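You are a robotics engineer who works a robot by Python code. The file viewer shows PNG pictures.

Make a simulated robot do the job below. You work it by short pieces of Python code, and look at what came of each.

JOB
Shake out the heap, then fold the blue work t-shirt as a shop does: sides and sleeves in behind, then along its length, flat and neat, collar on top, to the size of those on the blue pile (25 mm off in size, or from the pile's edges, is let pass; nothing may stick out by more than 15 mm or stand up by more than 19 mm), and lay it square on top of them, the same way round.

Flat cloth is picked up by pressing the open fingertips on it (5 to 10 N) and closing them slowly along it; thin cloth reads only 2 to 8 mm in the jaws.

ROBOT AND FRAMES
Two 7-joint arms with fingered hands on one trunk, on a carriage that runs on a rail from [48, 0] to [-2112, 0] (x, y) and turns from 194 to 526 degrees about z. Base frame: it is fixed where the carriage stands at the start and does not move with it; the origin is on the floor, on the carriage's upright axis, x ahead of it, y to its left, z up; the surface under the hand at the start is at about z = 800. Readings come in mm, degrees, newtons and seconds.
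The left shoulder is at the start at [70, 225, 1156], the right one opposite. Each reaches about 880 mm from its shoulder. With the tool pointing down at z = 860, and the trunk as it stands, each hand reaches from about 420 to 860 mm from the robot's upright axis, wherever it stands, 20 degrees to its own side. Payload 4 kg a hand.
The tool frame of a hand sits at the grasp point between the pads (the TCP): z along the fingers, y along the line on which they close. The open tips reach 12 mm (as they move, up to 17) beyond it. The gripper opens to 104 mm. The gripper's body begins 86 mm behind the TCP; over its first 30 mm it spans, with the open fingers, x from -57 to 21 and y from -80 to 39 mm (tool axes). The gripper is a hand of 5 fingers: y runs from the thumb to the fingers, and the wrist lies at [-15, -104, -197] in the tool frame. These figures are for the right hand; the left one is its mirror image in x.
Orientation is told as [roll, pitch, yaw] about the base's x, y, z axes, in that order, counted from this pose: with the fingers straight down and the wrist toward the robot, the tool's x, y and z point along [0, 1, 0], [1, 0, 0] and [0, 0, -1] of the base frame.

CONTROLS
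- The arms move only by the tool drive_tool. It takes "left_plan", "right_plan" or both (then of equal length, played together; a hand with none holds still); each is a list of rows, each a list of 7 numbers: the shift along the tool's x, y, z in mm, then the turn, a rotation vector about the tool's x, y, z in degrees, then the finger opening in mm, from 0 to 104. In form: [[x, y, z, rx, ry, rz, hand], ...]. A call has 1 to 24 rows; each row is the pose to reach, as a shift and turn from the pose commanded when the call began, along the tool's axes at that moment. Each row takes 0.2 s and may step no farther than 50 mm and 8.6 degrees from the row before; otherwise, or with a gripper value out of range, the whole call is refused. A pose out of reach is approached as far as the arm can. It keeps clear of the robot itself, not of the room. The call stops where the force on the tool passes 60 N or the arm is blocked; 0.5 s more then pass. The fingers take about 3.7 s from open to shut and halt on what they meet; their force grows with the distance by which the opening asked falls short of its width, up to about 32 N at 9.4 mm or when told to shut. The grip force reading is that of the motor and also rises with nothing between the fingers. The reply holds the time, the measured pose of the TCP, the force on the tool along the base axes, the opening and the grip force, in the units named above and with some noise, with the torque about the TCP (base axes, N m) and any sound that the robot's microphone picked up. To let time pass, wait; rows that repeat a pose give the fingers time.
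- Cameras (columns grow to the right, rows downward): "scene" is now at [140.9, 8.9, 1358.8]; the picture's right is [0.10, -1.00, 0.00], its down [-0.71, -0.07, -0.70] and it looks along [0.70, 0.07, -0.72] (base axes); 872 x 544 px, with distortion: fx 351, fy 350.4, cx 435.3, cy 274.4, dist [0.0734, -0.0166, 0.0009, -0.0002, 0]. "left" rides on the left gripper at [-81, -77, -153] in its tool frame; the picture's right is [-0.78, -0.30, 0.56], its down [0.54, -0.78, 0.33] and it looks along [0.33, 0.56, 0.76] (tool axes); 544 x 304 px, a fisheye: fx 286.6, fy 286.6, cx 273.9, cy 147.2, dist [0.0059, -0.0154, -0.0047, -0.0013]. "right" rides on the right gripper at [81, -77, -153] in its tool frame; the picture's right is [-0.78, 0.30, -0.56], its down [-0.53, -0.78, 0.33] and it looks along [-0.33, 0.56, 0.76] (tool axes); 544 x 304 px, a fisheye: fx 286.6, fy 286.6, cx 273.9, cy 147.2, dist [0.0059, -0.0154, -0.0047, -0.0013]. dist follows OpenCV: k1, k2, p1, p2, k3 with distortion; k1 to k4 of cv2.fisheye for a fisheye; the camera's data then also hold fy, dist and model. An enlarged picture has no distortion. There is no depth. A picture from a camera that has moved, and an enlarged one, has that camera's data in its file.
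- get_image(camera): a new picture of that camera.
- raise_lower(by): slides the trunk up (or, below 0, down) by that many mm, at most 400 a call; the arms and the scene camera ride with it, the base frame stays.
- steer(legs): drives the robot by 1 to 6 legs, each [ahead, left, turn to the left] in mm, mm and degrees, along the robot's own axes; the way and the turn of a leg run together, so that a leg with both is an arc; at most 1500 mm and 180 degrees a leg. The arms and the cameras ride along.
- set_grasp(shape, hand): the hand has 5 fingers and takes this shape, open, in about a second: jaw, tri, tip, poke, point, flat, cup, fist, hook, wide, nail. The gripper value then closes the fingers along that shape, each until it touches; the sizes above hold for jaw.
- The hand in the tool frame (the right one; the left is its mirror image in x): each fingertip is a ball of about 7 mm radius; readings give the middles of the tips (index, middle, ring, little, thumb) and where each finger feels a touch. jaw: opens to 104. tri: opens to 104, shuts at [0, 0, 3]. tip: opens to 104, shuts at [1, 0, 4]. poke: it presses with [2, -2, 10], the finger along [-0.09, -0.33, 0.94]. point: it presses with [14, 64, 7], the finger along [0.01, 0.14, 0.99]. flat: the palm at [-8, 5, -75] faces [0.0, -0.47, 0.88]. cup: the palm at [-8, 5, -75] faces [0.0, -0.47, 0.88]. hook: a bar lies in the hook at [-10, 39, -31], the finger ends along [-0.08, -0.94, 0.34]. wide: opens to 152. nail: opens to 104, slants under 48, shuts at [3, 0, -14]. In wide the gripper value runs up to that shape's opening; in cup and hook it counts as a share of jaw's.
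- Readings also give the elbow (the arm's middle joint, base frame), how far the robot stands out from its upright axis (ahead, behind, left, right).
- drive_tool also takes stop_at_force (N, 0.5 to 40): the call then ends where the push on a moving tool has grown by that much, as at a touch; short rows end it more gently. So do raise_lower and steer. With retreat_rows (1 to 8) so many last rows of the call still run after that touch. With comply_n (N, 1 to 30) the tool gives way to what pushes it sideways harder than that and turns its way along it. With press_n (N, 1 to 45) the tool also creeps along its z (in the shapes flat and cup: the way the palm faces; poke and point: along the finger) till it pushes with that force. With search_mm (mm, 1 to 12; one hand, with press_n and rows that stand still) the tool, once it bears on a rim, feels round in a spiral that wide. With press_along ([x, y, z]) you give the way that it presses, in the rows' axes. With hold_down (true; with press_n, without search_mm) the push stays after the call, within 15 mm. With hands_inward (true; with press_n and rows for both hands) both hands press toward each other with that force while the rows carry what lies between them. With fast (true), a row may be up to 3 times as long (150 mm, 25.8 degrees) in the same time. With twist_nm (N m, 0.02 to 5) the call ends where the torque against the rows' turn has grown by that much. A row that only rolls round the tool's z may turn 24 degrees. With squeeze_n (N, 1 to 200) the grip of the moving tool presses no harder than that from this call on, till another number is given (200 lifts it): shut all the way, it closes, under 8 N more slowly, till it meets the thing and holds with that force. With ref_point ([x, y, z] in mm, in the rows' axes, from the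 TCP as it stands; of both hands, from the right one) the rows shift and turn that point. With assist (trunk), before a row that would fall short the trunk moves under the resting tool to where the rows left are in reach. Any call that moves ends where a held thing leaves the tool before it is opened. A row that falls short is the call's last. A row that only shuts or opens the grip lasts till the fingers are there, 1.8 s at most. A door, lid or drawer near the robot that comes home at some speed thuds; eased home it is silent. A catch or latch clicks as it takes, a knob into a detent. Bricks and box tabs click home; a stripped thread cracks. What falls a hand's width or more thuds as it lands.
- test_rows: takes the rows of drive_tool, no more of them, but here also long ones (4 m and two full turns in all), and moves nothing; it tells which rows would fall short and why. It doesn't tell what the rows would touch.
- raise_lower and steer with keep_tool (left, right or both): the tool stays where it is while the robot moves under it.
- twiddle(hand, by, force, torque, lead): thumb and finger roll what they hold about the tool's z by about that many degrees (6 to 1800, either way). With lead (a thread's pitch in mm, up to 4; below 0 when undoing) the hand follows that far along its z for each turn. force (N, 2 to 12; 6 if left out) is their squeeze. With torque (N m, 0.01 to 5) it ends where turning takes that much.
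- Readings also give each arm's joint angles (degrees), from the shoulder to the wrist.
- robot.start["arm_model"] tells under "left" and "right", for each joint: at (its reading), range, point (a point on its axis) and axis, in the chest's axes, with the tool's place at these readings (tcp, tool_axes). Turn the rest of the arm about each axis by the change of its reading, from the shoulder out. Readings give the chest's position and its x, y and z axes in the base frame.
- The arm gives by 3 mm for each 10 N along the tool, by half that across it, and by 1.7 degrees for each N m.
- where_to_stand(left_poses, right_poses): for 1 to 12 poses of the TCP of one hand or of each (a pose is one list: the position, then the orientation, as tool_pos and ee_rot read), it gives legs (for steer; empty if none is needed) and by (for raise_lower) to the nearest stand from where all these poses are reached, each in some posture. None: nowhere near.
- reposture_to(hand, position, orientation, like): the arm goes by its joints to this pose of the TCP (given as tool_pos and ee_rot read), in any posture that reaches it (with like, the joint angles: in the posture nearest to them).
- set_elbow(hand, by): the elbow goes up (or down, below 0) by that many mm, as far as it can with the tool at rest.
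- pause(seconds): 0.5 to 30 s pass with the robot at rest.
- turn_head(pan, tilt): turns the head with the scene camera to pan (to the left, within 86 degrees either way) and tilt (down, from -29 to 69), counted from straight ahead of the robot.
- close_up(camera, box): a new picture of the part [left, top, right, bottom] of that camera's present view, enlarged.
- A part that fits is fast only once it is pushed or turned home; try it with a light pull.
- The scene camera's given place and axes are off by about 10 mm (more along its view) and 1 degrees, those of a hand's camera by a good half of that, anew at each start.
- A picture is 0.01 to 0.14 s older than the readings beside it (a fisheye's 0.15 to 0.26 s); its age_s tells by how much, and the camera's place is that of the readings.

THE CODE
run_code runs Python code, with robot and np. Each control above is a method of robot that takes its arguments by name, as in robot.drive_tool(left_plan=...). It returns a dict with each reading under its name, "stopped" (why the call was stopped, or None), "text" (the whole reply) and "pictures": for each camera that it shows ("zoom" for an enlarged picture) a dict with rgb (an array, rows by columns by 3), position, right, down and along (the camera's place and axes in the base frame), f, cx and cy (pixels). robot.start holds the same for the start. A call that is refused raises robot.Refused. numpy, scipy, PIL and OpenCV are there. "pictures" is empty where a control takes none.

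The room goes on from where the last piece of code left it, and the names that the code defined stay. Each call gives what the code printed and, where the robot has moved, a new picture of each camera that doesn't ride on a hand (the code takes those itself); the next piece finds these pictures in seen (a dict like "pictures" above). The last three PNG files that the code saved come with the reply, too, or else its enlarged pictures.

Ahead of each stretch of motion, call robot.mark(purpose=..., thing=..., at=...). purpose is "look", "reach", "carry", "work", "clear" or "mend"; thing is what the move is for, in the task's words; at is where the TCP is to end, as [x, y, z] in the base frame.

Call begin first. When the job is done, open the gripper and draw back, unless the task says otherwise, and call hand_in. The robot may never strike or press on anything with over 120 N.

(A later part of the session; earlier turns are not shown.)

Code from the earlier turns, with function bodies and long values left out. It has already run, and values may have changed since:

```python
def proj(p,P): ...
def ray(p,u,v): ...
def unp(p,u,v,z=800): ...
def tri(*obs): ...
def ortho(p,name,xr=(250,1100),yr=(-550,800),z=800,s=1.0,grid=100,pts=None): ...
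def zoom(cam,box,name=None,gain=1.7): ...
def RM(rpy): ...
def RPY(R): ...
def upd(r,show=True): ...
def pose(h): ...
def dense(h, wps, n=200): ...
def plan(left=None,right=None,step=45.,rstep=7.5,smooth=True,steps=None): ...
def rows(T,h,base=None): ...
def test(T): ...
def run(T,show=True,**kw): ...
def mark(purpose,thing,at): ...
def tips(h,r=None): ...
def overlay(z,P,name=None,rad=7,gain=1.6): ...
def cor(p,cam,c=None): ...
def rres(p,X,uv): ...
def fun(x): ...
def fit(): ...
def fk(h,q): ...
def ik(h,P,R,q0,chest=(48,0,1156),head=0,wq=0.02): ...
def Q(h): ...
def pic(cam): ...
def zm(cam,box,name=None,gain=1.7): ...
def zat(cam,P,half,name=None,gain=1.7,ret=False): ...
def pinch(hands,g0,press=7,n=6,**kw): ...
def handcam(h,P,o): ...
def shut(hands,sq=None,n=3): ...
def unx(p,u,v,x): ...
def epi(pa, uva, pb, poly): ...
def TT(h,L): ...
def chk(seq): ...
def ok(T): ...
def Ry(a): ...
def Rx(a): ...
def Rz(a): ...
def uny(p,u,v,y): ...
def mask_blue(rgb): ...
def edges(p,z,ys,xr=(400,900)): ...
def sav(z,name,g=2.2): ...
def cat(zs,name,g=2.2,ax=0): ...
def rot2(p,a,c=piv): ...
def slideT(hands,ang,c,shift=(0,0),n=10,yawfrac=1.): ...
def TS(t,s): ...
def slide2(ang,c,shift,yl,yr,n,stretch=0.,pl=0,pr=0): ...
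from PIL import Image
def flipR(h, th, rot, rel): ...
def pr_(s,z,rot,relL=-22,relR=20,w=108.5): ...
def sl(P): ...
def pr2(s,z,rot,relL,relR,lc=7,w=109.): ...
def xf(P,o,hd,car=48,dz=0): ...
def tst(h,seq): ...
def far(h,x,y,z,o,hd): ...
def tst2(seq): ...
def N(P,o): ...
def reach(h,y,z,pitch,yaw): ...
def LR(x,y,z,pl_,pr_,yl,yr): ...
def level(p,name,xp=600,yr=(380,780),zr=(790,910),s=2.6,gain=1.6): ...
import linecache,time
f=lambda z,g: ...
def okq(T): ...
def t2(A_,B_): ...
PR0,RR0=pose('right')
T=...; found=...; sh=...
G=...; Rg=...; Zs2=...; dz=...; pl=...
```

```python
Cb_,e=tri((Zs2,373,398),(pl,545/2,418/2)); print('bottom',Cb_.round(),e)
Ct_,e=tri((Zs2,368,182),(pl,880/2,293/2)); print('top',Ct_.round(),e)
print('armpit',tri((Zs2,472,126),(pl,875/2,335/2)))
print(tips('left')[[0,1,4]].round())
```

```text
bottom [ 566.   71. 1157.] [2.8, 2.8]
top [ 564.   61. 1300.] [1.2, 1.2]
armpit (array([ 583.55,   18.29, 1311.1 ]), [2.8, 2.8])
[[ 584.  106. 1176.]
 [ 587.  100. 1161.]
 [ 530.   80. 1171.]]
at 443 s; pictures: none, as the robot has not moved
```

```python
G=np.array([576.5,45,1191.])
T=plan(left=[(G,Rg,44)],step=20,smooth=False)
if ok(T):
    run(T,False); r=shut(['left'],22,3); print(r['left_fingertips'])
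Zs2=zat('scene',G+[0,0,30],130,'s2.png',2.2)
pl=pic('left'); Image.fromarray(np.clip(pl['rgb']*1.8,0,255).astype(np.uint8)).resize((1088,608)).save('l.png')
```

```text
t 449.6 stopped: None
  left [576.8, 45.3, 1191.1] [-110.1, 0.3, 24.9] F [0.2, -0.1, -0.1] w 0.0 g 21.7 q [-7.1, 4.0, -13.8, 102.4, 136.8, -16.2, -29.9] el [95.1, 244.0, 1105.0]
  right [629.2, -19.9, 1689.8] [8.2, -42.3, -9.9] F [0.1, 0.6, -1.3] w 0.0 g 22.4 q [110.6, 12.9, -55.6, 93.8, 31.0, -103.6, 62.7] el [428.0, -285.0, 1573.0]
[[-6.3, 0.6, 4.1], [13.0, 0.9, 3.5], [26.3, 0.1, -0.5], [42.8, 1.6, -12.0], [2.5, -8.9, 3.7]]
at 450 s; pictures: scene, s2.png, l.png
```

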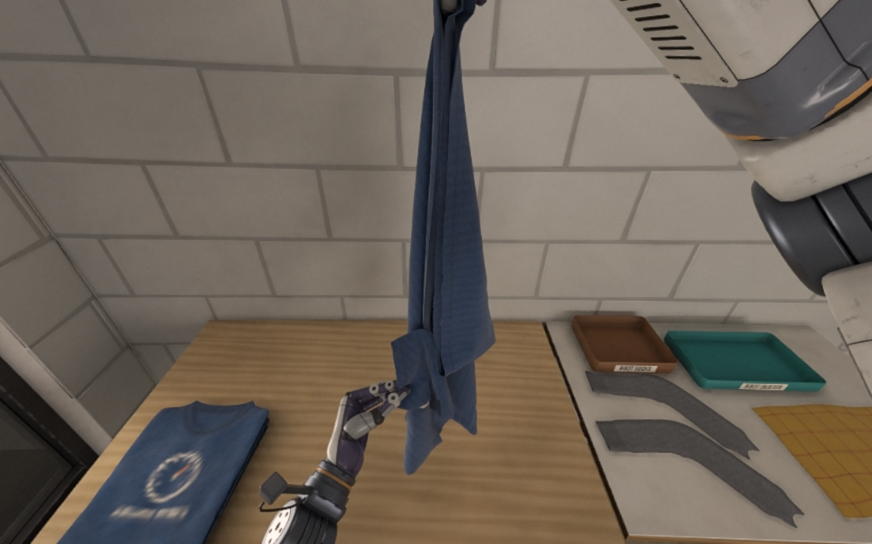

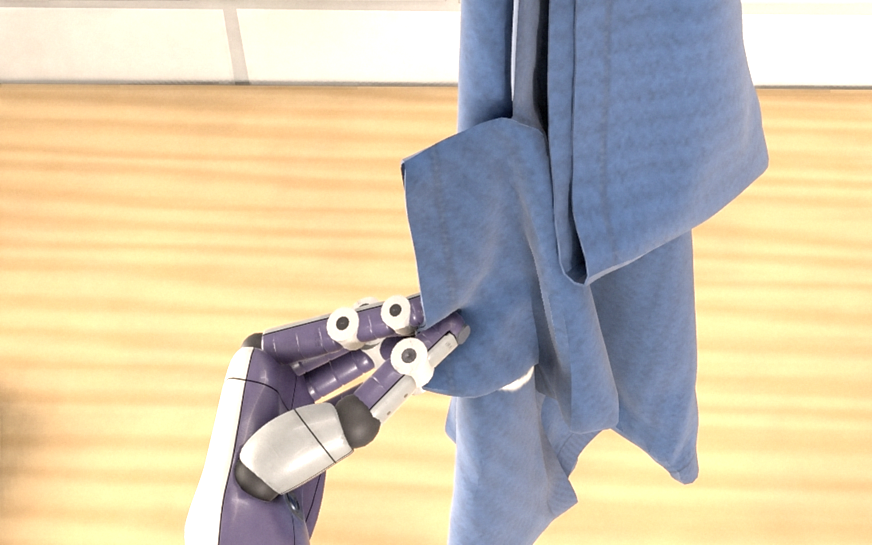

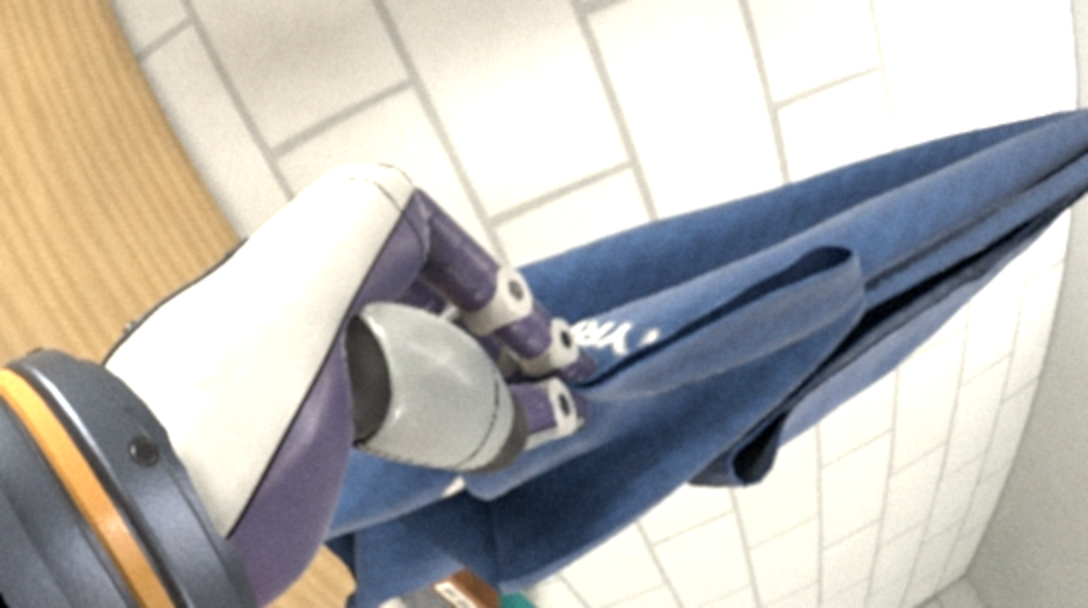

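```python
found=None
for ym,pm in ((0,-10),(-15,-10),(15,-20),(-25,0)):
    Lw=[((585,140,1260),(-75,pm/2,10+ym/2),0),((590,215,1420),(-35,-15+pm,ym),0),((590,230,1610),(-3,-38,0),0)]
    Rw=[((620,-70,1665),(8,-42,-5),0),((600,-170,1590),(5,-40,0),0),((590,-228,1510),(3,-35,8),0)]
    T=plan(left=Lw,right=Rw,step=38,rstep=7); o_=okq(T); print(ym,pm,o_,max(np.linalg.norm(a_[0]-b_[0]) for a_,b_ in zip(T['left'],T['right'])))
    if o_: found=T; break
mark('mend','blue work t-shirt (hang it by one side)',(590,230,1610))
if found: run(found)
time.sleep(2.5)
Zs=zm('scene',[200,0,680,470],'s2.png',2.2)
```

```text
0 -10 True 493.7612797586391
t 456.0 stopped: None
  left [589.4, 231.1, 1609.6] [-3.3, -38.0, 0.2] F [0.1, -0.5, -0.7] w 0.0 g 22.5 q [89.0, 46.5, -33.1, 118.7, 48.7, -97.5, 45.6] el [359.9, 464.0, 1457.0]
  right [589.2, -229.8, 1511.0] [2.8, -35.0, 7.9] F [0.0, 0.6, -0.3] w 0.0 g 22.6 q [76.0, 60.5, -36.8, 127.3, 54.2, -78.6, 48.2] el [294.0, -515.0, 1417.0]
at 459 s; pictures: scene, s2.png
```

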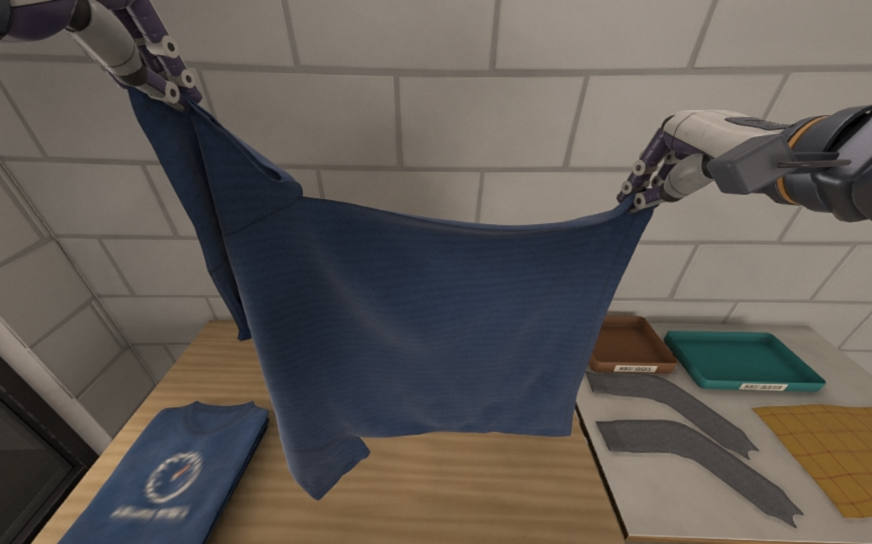

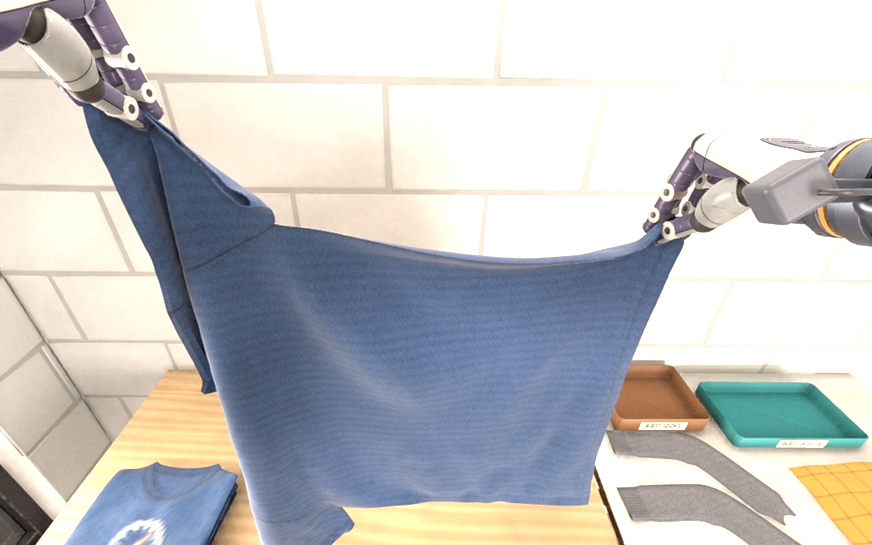

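```python
pr=pic('right'); pl=pic('left')
Image.fromarray(np.clip(np.concatenate([pl['rgb'],pr['rgb']],0)*1.8,0,255).astype(np.uint8)).resize((1088,1216)).save('lr.png')
Zs2=zm('scene',[120,180,400,510],'s2.png',2.4)
for nm,uv in dict(neck=(240,339),sh=(207,268),fold1=(226,236),fold2=(262,380),fold3=(285,450),cuffU=(318,499),cuffL=(369,452),armpit=(358,436),hem=(571,435),armpit1=(301,196)).items():
    print(nm,[unx(pic('scene') if nm=='neck' else ps1,*uv,x).round().tolist() for x in (560,600,650,700)] if not globals().update(ps1=pic('scene')) else '')
```

```text
neck [[560.0, 254.0, 1318.0], [600.0, 284.0, 1277.0], [650.0, 321.0, 1227.0], [700.0, 359.0, 1176.0]]
sh [[560.0, 257.0, 1434.0], [600.0, 287.0, 1407.0], [650.0, 324.0, 1372.0], [700.0, 362.0, 1338.0]]
fold1 [[560.0, 222.0, 1477.0], [600.0, 248.0, 1454.0], [650.0, 280.0, 1426.0], [700.0, 313.0, 1398.0]]
fold2 [[560.0, 248.0, 1233.0], [600.0, 277.0, 1182.0], [650.0, 313.0, 1119.0], [700.0, 349.0, 1056.0]]
fold3 [[560.0, 256.0, 1042.0], [600.0, 286.0, 969.0], [650.0, 323.0, 878.0], [700.0, 361.0, 788.0]]
cuffU [[560.0, 229.0, 856.0], [600.0, 256.0, 762.0], [650.0, 289.0, 645.0], [700.0, 323.0, 527.0]]
cuffL [[560.0, 109.0, 1030.0], [600.0, 121.0, 957.0], [650.0, 138.0, 864.0], [700.0, 154.0, 772.0]]
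armpit [[560.0, 123.0, 1082.0], [600.0, 138.0, 1014.0], [650.0, 156.0, 929.0], [700.0, 174.0, 844.0]]
hem [[560.0, -246.0, 1089.0], [600.0, -274.0, 1022.0], [650.0, -309.0, 938.0], [700.0, -344.0, 854.0]]
armpit1 [[560.0, 132.0, 1525.0], [600.0, 147.0, 1508.0], [650.0, 167.0, 1487.0], [700.0, 186.0, 1466.0]]
at 459 s; pictures: lr.png, s2.png
```

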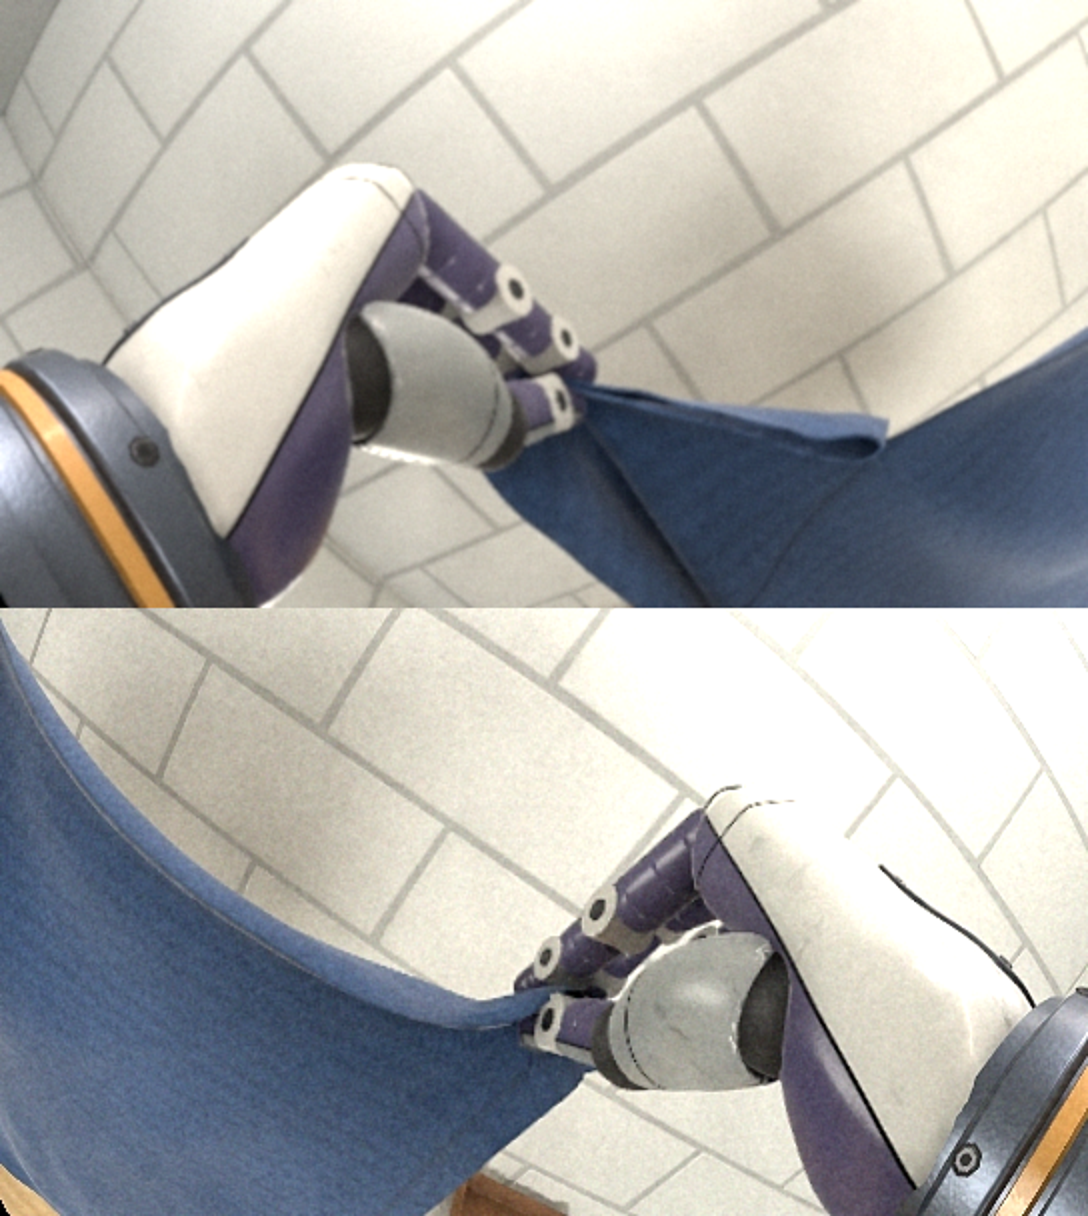

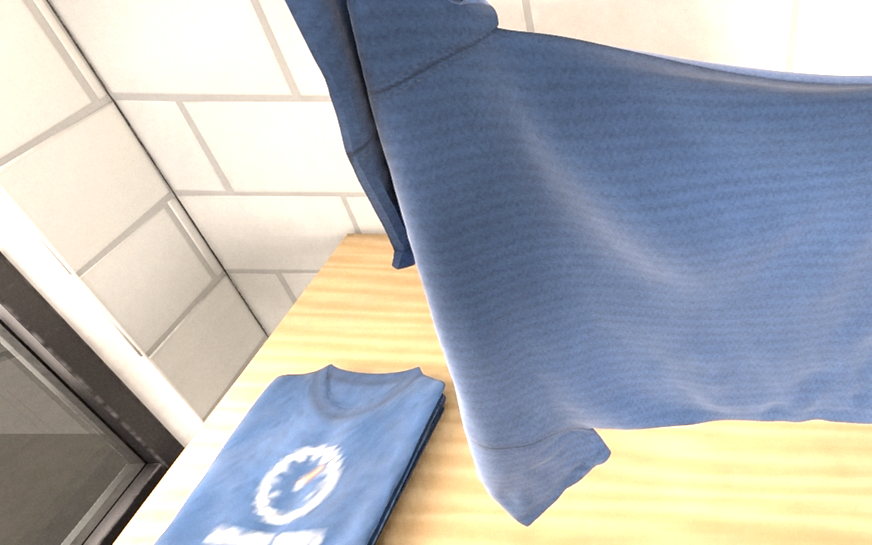

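```python
import linecache
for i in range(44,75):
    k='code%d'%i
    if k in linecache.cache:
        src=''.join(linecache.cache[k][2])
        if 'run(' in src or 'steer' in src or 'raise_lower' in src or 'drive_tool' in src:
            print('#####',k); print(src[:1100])
ps=pic('scene'); Image.fromarray(np.clip(ps['rgb']*1.5,0,255).astype(np.uint8)).resize((1308,816)).save('s.png')
pl=pic('left'); prr=pic('right'); cat([pl,prr],'h.png',1.8,1)
```

```text
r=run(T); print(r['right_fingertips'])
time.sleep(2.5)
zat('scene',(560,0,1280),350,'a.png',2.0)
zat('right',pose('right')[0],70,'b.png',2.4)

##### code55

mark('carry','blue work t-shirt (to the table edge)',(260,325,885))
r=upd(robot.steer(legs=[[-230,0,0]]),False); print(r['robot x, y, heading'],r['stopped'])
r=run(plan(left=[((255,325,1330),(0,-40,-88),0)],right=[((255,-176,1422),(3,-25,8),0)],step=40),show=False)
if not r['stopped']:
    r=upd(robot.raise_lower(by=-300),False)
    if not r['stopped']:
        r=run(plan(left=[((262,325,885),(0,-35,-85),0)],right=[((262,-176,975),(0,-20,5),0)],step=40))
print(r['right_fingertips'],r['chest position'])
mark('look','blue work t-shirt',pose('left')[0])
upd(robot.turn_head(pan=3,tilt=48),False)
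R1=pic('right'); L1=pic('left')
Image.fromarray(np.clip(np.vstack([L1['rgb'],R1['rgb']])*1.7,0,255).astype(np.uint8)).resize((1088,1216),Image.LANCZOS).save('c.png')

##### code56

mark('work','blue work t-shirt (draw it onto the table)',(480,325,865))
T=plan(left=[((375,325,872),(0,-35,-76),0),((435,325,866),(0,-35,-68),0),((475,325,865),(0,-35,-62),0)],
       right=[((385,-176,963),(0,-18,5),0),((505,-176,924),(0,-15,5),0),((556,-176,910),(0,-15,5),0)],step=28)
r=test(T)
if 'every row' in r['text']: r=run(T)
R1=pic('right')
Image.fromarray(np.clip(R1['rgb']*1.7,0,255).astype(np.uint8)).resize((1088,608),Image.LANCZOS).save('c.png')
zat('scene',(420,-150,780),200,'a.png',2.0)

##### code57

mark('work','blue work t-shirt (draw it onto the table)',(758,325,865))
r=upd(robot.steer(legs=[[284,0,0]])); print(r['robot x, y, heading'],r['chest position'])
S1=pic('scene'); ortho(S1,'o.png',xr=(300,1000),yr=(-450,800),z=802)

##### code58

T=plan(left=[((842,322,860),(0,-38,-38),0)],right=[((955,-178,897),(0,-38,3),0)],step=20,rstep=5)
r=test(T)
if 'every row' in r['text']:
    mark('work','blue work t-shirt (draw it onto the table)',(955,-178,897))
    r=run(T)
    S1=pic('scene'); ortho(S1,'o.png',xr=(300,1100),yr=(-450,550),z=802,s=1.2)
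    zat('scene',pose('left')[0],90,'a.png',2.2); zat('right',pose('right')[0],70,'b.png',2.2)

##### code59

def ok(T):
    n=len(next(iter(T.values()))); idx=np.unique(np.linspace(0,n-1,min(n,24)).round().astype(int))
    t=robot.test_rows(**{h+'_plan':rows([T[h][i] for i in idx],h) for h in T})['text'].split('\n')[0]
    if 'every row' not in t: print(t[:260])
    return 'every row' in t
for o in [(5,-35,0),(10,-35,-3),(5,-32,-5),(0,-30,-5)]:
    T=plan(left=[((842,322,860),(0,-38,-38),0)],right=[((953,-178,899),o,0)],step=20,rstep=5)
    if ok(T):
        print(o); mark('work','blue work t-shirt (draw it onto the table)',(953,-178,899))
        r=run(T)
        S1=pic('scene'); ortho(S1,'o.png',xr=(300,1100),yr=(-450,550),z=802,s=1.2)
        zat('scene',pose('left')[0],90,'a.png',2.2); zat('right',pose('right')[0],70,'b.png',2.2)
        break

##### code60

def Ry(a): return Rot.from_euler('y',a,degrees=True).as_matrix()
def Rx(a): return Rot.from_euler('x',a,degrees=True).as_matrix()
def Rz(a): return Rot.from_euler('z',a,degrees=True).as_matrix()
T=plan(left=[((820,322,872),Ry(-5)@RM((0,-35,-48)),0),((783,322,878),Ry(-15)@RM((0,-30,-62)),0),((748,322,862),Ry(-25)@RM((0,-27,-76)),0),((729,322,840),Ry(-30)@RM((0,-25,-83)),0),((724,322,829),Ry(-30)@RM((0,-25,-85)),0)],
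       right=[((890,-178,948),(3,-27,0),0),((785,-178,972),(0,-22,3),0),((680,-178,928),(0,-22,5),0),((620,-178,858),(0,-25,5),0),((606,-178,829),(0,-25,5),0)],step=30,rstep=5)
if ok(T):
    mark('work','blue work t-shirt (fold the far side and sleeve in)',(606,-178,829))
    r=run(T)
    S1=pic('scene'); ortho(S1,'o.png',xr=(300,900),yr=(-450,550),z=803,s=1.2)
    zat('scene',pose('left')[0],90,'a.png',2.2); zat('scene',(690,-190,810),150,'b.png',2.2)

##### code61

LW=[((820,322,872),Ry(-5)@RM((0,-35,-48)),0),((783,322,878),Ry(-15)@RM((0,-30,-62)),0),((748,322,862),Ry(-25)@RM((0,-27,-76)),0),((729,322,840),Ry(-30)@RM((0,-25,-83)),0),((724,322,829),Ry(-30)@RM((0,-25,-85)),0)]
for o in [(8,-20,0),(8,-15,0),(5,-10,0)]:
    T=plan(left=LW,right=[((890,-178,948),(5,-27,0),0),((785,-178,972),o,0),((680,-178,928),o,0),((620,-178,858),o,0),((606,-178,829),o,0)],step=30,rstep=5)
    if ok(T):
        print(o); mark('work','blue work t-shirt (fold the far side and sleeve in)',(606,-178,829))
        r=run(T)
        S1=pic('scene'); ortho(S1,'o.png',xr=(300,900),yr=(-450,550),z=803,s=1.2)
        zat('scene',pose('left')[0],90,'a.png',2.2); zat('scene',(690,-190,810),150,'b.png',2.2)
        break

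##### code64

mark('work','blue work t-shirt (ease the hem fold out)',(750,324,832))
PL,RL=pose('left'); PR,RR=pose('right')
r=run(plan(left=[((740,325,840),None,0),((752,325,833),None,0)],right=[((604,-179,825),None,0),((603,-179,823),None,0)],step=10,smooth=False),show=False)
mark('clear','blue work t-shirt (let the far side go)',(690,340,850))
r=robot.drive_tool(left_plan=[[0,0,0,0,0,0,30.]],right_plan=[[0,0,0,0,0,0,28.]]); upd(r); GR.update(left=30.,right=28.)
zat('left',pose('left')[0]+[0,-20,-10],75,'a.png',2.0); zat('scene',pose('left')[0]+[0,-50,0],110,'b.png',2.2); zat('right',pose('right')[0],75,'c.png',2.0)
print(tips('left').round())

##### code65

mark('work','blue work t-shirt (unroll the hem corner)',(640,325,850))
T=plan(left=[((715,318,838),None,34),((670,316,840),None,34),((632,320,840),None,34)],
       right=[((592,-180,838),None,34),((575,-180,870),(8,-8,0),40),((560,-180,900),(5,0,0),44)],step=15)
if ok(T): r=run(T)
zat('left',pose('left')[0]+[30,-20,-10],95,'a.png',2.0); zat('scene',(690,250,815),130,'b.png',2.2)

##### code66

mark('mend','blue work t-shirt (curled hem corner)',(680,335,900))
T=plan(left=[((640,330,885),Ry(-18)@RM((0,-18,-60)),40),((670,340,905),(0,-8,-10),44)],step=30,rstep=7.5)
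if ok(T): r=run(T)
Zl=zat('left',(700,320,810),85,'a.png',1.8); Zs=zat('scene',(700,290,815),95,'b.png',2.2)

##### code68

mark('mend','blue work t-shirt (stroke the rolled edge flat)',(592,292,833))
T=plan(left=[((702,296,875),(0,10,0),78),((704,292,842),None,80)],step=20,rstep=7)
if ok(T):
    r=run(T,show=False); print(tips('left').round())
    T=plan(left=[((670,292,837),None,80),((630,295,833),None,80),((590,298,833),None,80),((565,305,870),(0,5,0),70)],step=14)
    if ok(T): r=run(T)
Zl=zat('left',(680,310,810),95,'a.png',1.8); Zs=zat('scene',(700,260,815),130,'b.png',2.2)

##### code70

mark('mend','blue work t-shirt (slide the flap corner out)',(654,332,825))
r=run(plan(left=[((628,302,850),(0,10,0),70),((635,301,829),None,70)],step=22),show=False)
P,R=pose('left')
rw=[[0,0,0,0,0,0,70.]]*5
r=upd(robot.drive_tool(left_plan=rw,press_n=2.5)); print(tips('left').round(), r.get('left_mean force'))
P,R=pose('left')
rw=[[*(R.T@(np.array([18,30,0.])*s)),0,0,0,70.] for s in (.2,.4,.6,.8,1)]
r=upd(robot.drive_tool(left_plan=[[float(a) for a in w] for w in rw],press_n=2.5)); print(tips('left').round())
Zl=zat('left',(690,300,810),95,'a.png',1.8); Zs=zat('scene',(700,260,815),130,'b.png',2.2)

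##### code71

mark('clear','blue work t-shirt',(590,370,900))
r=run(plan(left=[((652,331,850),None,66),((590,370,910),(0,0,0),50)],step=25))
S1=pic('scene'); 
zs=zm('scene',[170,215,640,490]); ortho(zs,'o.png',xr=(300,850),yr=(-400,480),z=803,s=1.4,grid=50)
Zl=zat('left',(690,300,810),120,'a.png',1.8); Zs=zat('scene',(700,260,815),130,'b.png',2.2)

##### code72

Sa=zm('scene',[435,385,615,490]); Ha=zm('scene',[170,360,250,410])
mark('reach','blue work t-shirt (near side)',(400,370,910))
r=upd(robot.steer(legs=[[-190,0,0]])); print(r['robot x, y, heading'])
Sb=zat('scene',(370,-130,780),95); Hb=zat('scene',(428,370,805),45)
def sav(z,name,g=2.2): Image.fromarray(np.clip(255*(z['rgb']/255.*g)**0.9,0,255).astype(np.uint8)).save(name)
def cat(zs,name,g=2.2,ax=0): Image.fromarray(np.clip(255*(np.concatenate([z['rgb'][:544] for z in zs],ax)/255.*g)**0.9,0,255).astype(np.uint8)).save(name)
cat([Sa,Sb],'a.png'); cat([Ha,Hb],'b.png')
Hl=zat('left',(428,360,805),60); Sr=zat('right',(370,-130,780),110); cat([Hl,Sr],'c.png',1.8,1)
at 459 s; pictures: s.png, h.png
```

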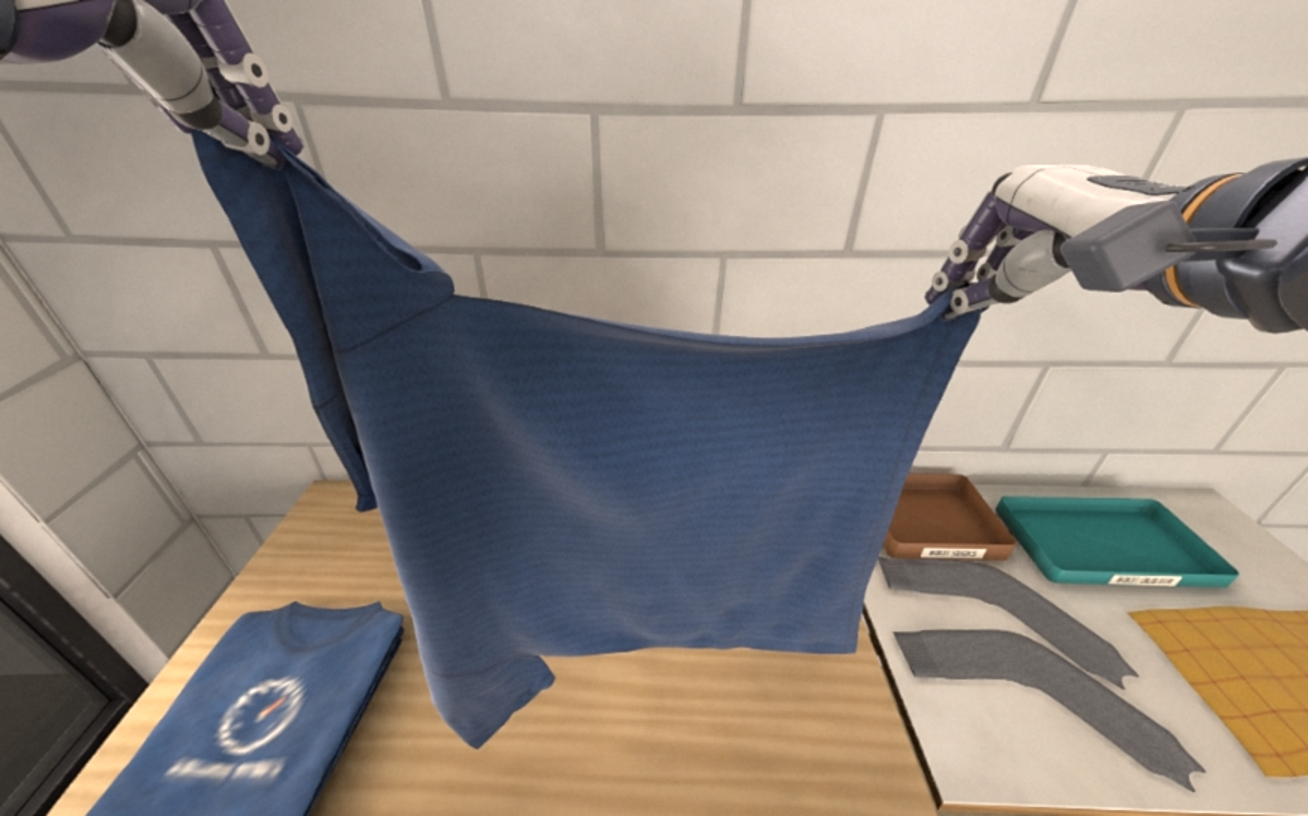

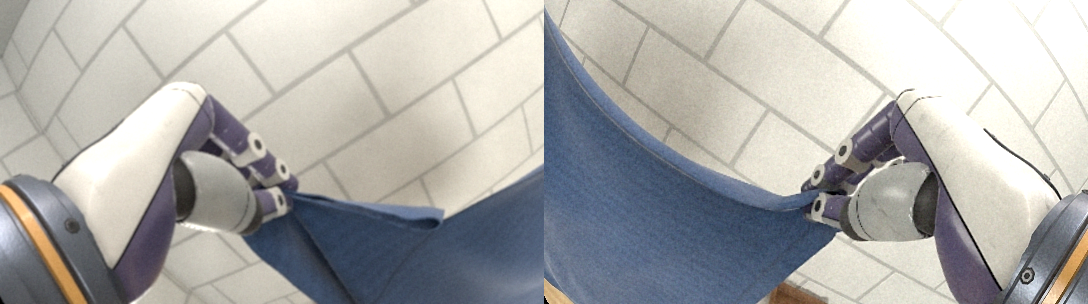

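```python
mark('mend','blue work t-shirt (carry it to the table edge to refold)',(262,240,965))
r=upd(robot.steer(legs=[[-230,0,0]]),False); print(r['robot x, y, heading'],r['stopped'])
print(pose('left')[0],pose('right')[0])
T=plan(left=[((255,240,1410),(0,-25,8),0)],right=[((255,-232,1335),(0,-25,8),0)],step=40)
if not r['stopped'] and ok(T):
    r=run(T,show=False)
    if not r['stopped']:
        r=upd(robot.raise_lower(by=-300),False)
        T=plan(left=[((262,240,965),(0,-20,10),0)],right=[((262,-232,890),(0,-20,5),0)],step=40)
        if not r['stopped'] and ok(T): r=run(T)
print(r['chest position'])
upd(robot.turn_head(pan=0,tilt=48),False)
ps=pic('scene'); Image.fromarray(np.clip(ps['rgb']*1.5,0,255).astype(np.uint8)).resize((1308,816)).save('s.png')
pl=pic('left'); prr=pic('right'); cat([pl,prr],'h.png',1.8,1)
```

```text
[-184.9, 1.5, 0.1] None
[ 356.2  230.  1609.9] [ 355.5 -230.8 1511.2]
left hand would fall short: row 5, 6 (row 5: joint 4 at its end (1 is at the shoulder); short by 6.0 mm and 0.0 degrees; the last pose is in reach with the trunk moved by -50.0 mm; with assist the robot looks for a place from which the rows are in reach)
[-185.1, -0.0, 1444.8]
at 463 s; pictures: scene, s.png, h.png
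```

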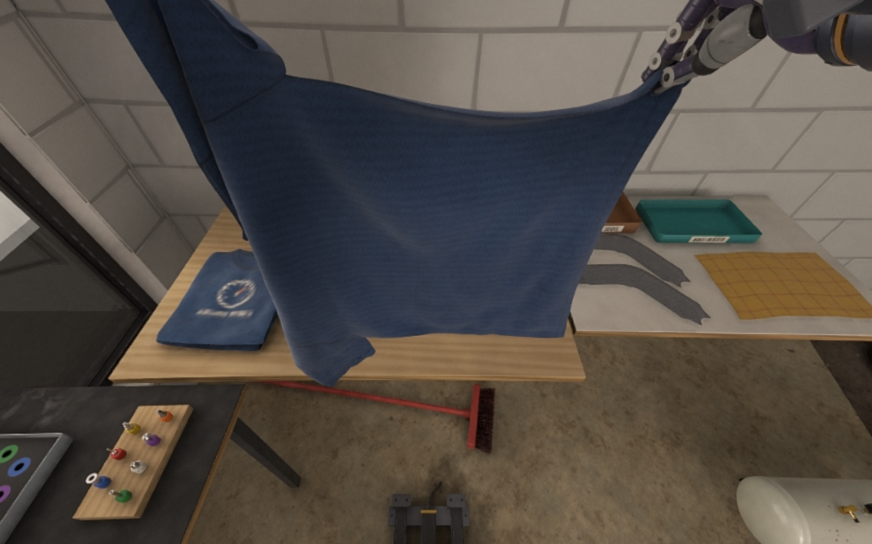

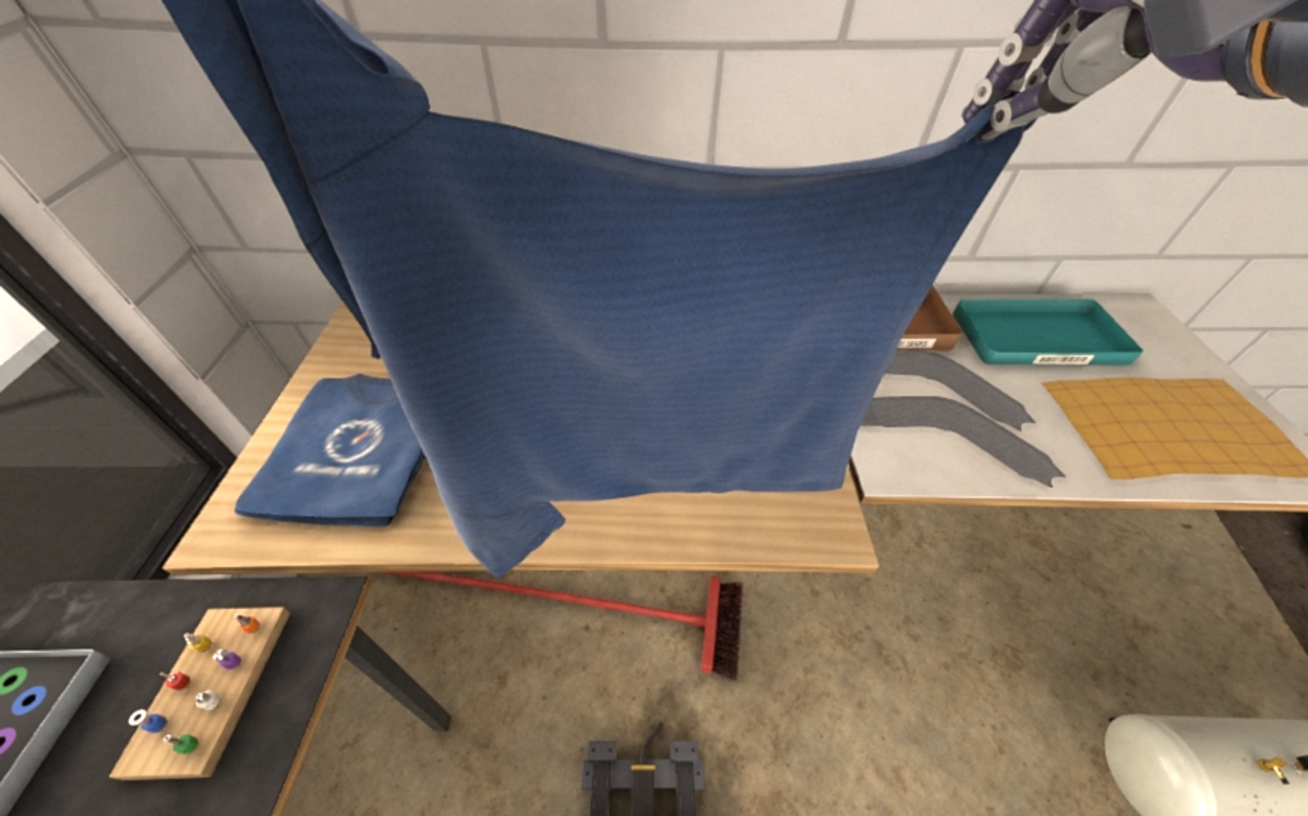

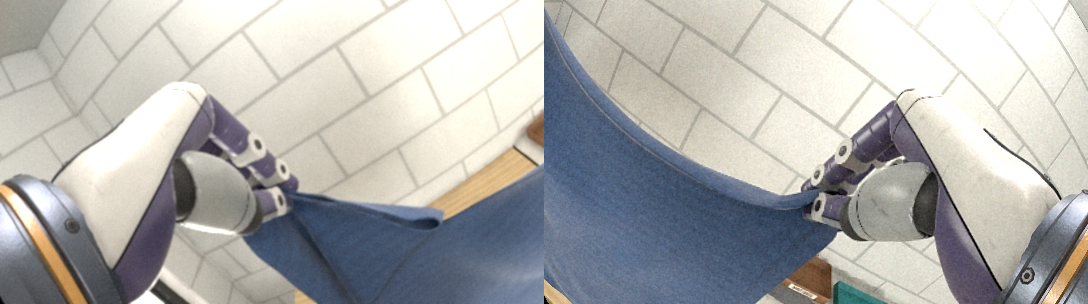

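```python
for x,p in [(262,-22),(270,-22),(270,-18),(280,-20)]:
    T=plan(left=[((x,240,1410),(0,p,6),0)],right=[((x,-232,1335),(0,p,6),0)],step=40)
    if ok(T): print(x,p); break
else: T=None
if T:
    r=run(T,show=False)
    if not r['stopped']:
        r=upd(robot.raise_lower(by=-300),False)
        T=plan(left=[((x,240,965),(0,-18,8),0)],right=[((x,-232,890),(0,-18,5),0)],step=40)
        if not r['stopped'] and ok(T): r=run(T)
print(r['chest position'])
ps=pic('scene'); Image.fromarray(np.clip(ps['rgb']*1.5,0,255).astype(np.uint8)).resize((1308,816)).save('s.png')
pl=pic('left'); prr=pic('right'); cat([pl,prr],'h.png',1.8,1)
```

```text
left hand would fall short: row 6 (row 6: joint 4 at its end (1 is at the shoulder); short by 18.0 mm and 1.0 degrees; the last pose is in reach with the trunk moved by -50.0 mm; with assist the robot looks for a place from which the rows are in reach)
left hand would fall short: row 6 (row 6: joint 4 at its end (1 is at the shoulder); short by 6.0 mm and 0.0 degrees; the last pose is in reach with the trunk moved by -50.0 mm; with assist the robot looks for a place from which the rows are in reach)
right hand would fall short: row 6 (row 6: joint 4 at its end (1 is at the shoulder); short by 20.0 mm and 2.0 degrees; the last pose is in reach with the trunk moved by -50.0 mm; with assist the robot looks for a place from which the rows are in reach)
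right hand would fall short: row 6 (row 6: joint 4 at its end (1 is at the shoulder); short by 11.0 mm and 1.0 degrees; the last pose is in reach with the trunk moved by -50.0 mm; with assist the robot looks for a place from which the rows are in reach)
[-185.1, -0.0, 1444.8]
at 468 s; pictures: scene, s.png, h.png
```

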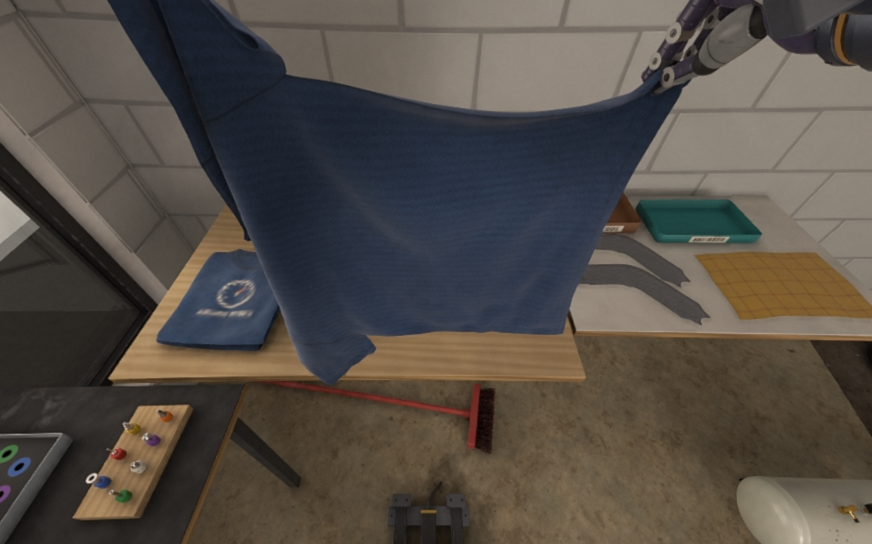

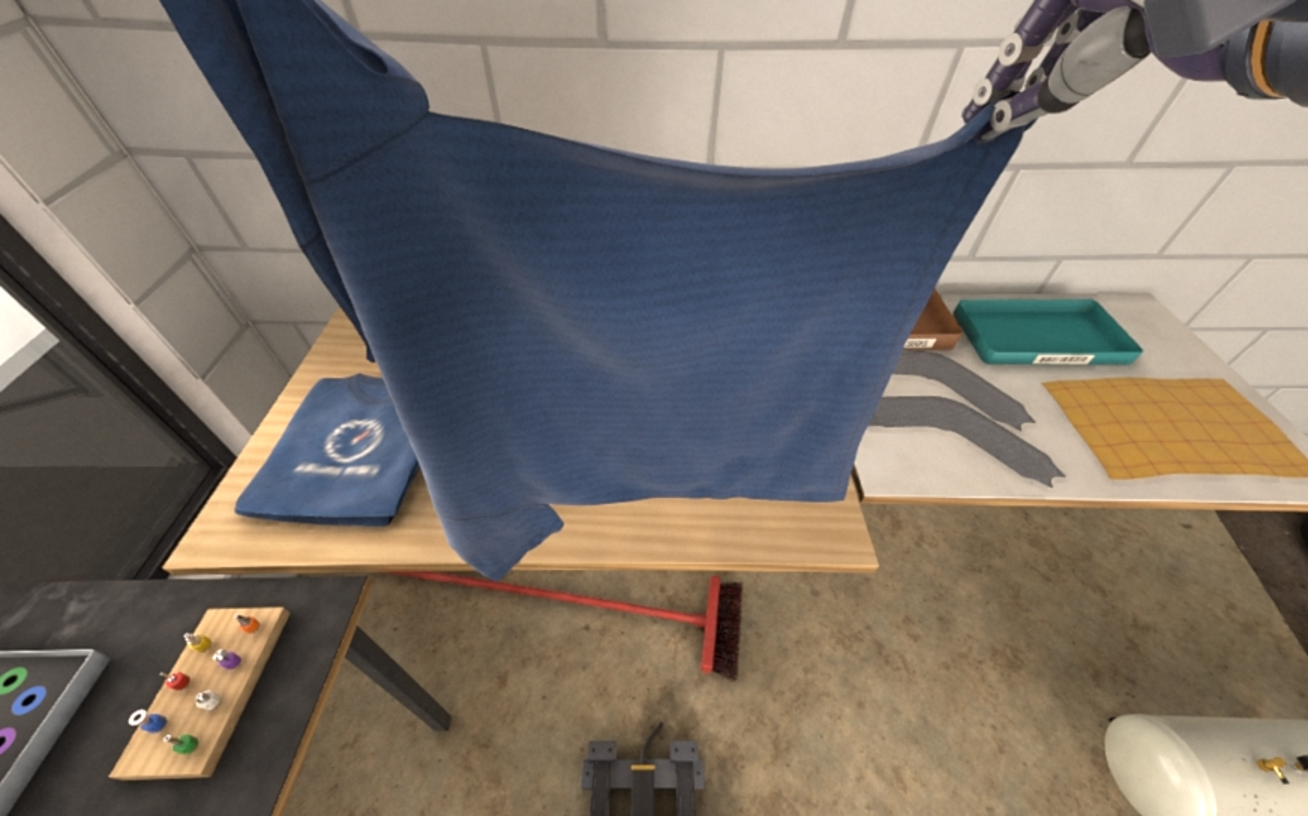

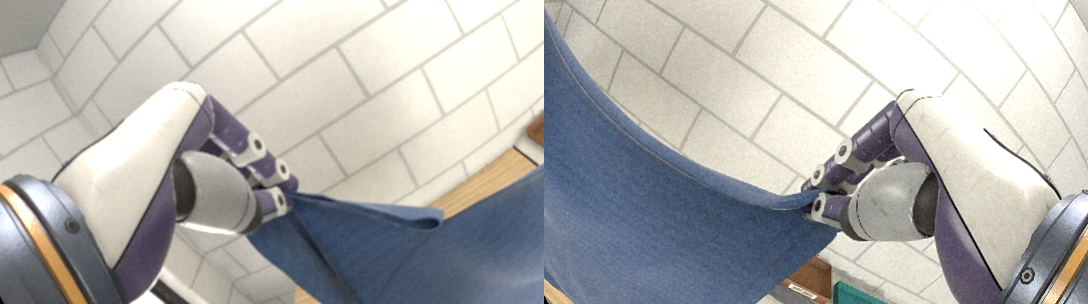

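```python
T=None
for x,p,q in [(270,-18,-10),(275,-15,-8),(280,-15,-10),(285,-15,-8)]:
    T_=plan(left=[((x,240,1410),(0,p,6),0)],right=[((x,-232,1335),(0,q,4),0)],step=40)
    if ok(T_): print(x,p,q); T=T_; break
if T:
    r=run(T,show=False)
    if not r['stopped']:
        r=upd(robot.raise_lower(by=-300),False)
        T=plan(left=[((x,240,965),(0,-18,8),0)],right=[((x,-232,890),(0,-18,5),0)],step=40)
        if not r['stopped'] and ok(T): r=run(T)
print(r['chest position'])
pl=pic('left'); prr=pic('right'); cat([pl,prr],'h.png',1.8,1)
```

```text
270 -18 -10
left hand would fall short: row 1, 2, 3, 4 (row 1: joint 4 at its end (1 is at the shoulder); short by 8.0 mm and 0.0 degrees; the last pose is in reach with the trunk moved by 100.0 mm; with assist the robot looks for a place from which the rows are in reach)
[-184.6, -0.0, 1145.3]
at 475 s; pictures: scene, h.png
```

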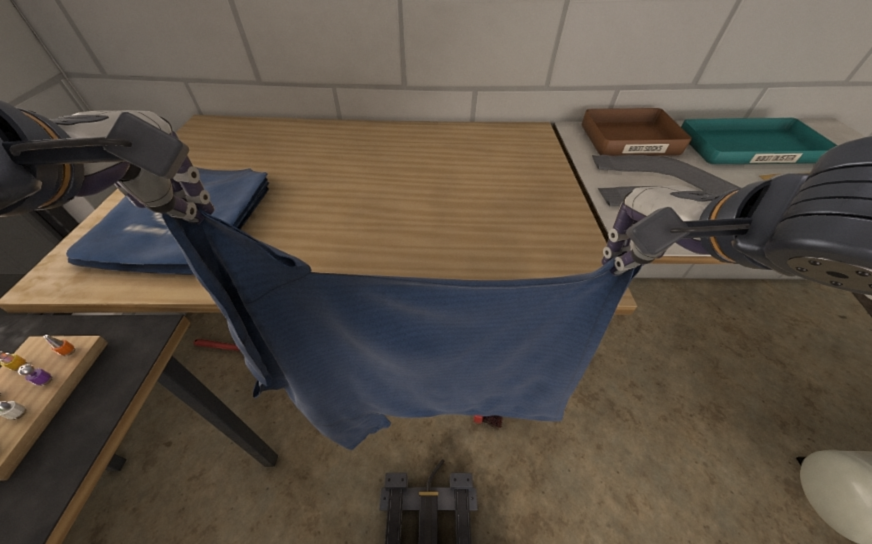

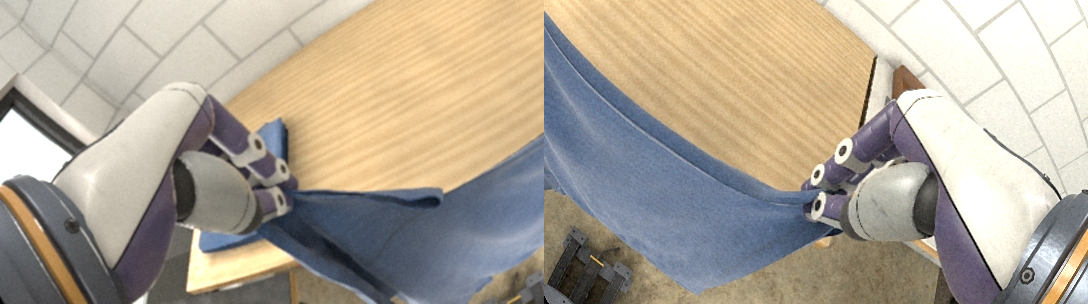

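```python
print(pose('left')[0],RPY(pose('left')[1]),pose('right')[0],RPY(pose('right')[1]))
Zs=zm('scene',[130,180,430,460],'a.png',2.2)
Zl=zm('left',[200,130,544,304],'b.png',2.0)
Zr=zm('right',[0,0,280,304],'c.png',2.0)
```

```text
[ 270.2  239.9 1111. ] [ -0.3 -18.1   5.9] [ 269.7 -230.7 1035.9] [ -0.1 -10.1   4.2]
at 475 s; pictures: a.png, b.png, c.png
```

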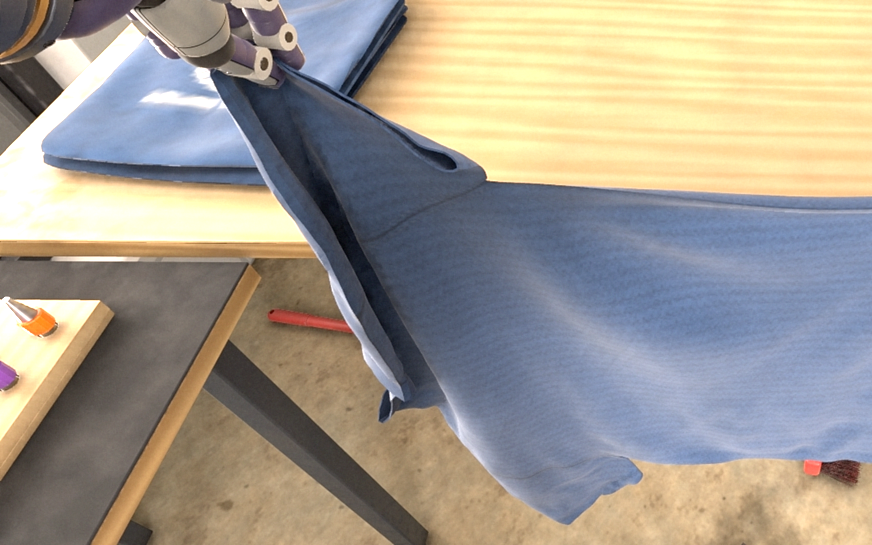

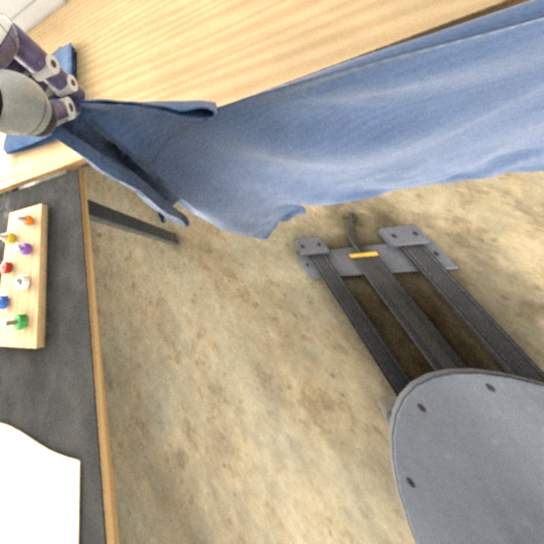

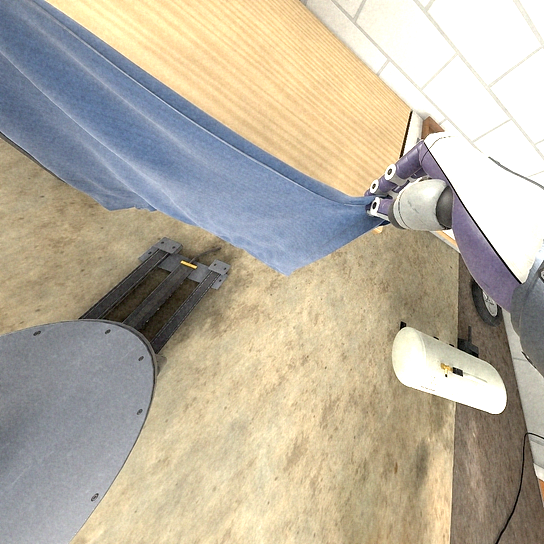

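```python
T=plan(left=[((335,240,1030),(0,-15,8),0),((400,242,965),(0,-15,8),0),((510,243,915),(0,-15,8),0),((585,243,885),(0,-18,8),0)],
       right=[((325,-231,950),(0,-10,4),0),((380,-231,888),(0,-12,4),0),((435,-231,865),(0,-15,4),0),((480,-231,855),(0,-15,4),0)],step=30)
if ok(T):
    mark('mend','blue work t-shirt (draw it onto the table)',(585,243,885))
    r=run(T)
    Zs=zat('scene',(420,280,780),200,'a.png',2.0)
    Zl=zm('left',[120,100,544,304],'b.png',1.8)
```

```text
t 479.2 stopped: None
  left [584.7, 244.6, 883.0] [0.4, -17.9, 8.0] F [-1.2, -0.9, -0.4] w 0.0 g 22.0 q [62.4, 33.8, -61.1, 74.7, 23.5, -56.8, 52.8] el [149.0, 399.0, 1017.0]
  right [480.7, -231.5, 853.1] [-0.1, -15.0, 3.9] F [-0.5, 0.8, -0.1] w 0.0 g 22.0 q [51.3, 46.5, -58.2, 97.8, 28.2, -56.0, 49.0] el [83.0, -460.0, 998.0]
at 479 s; pictures: scene, a.png, b.png
```

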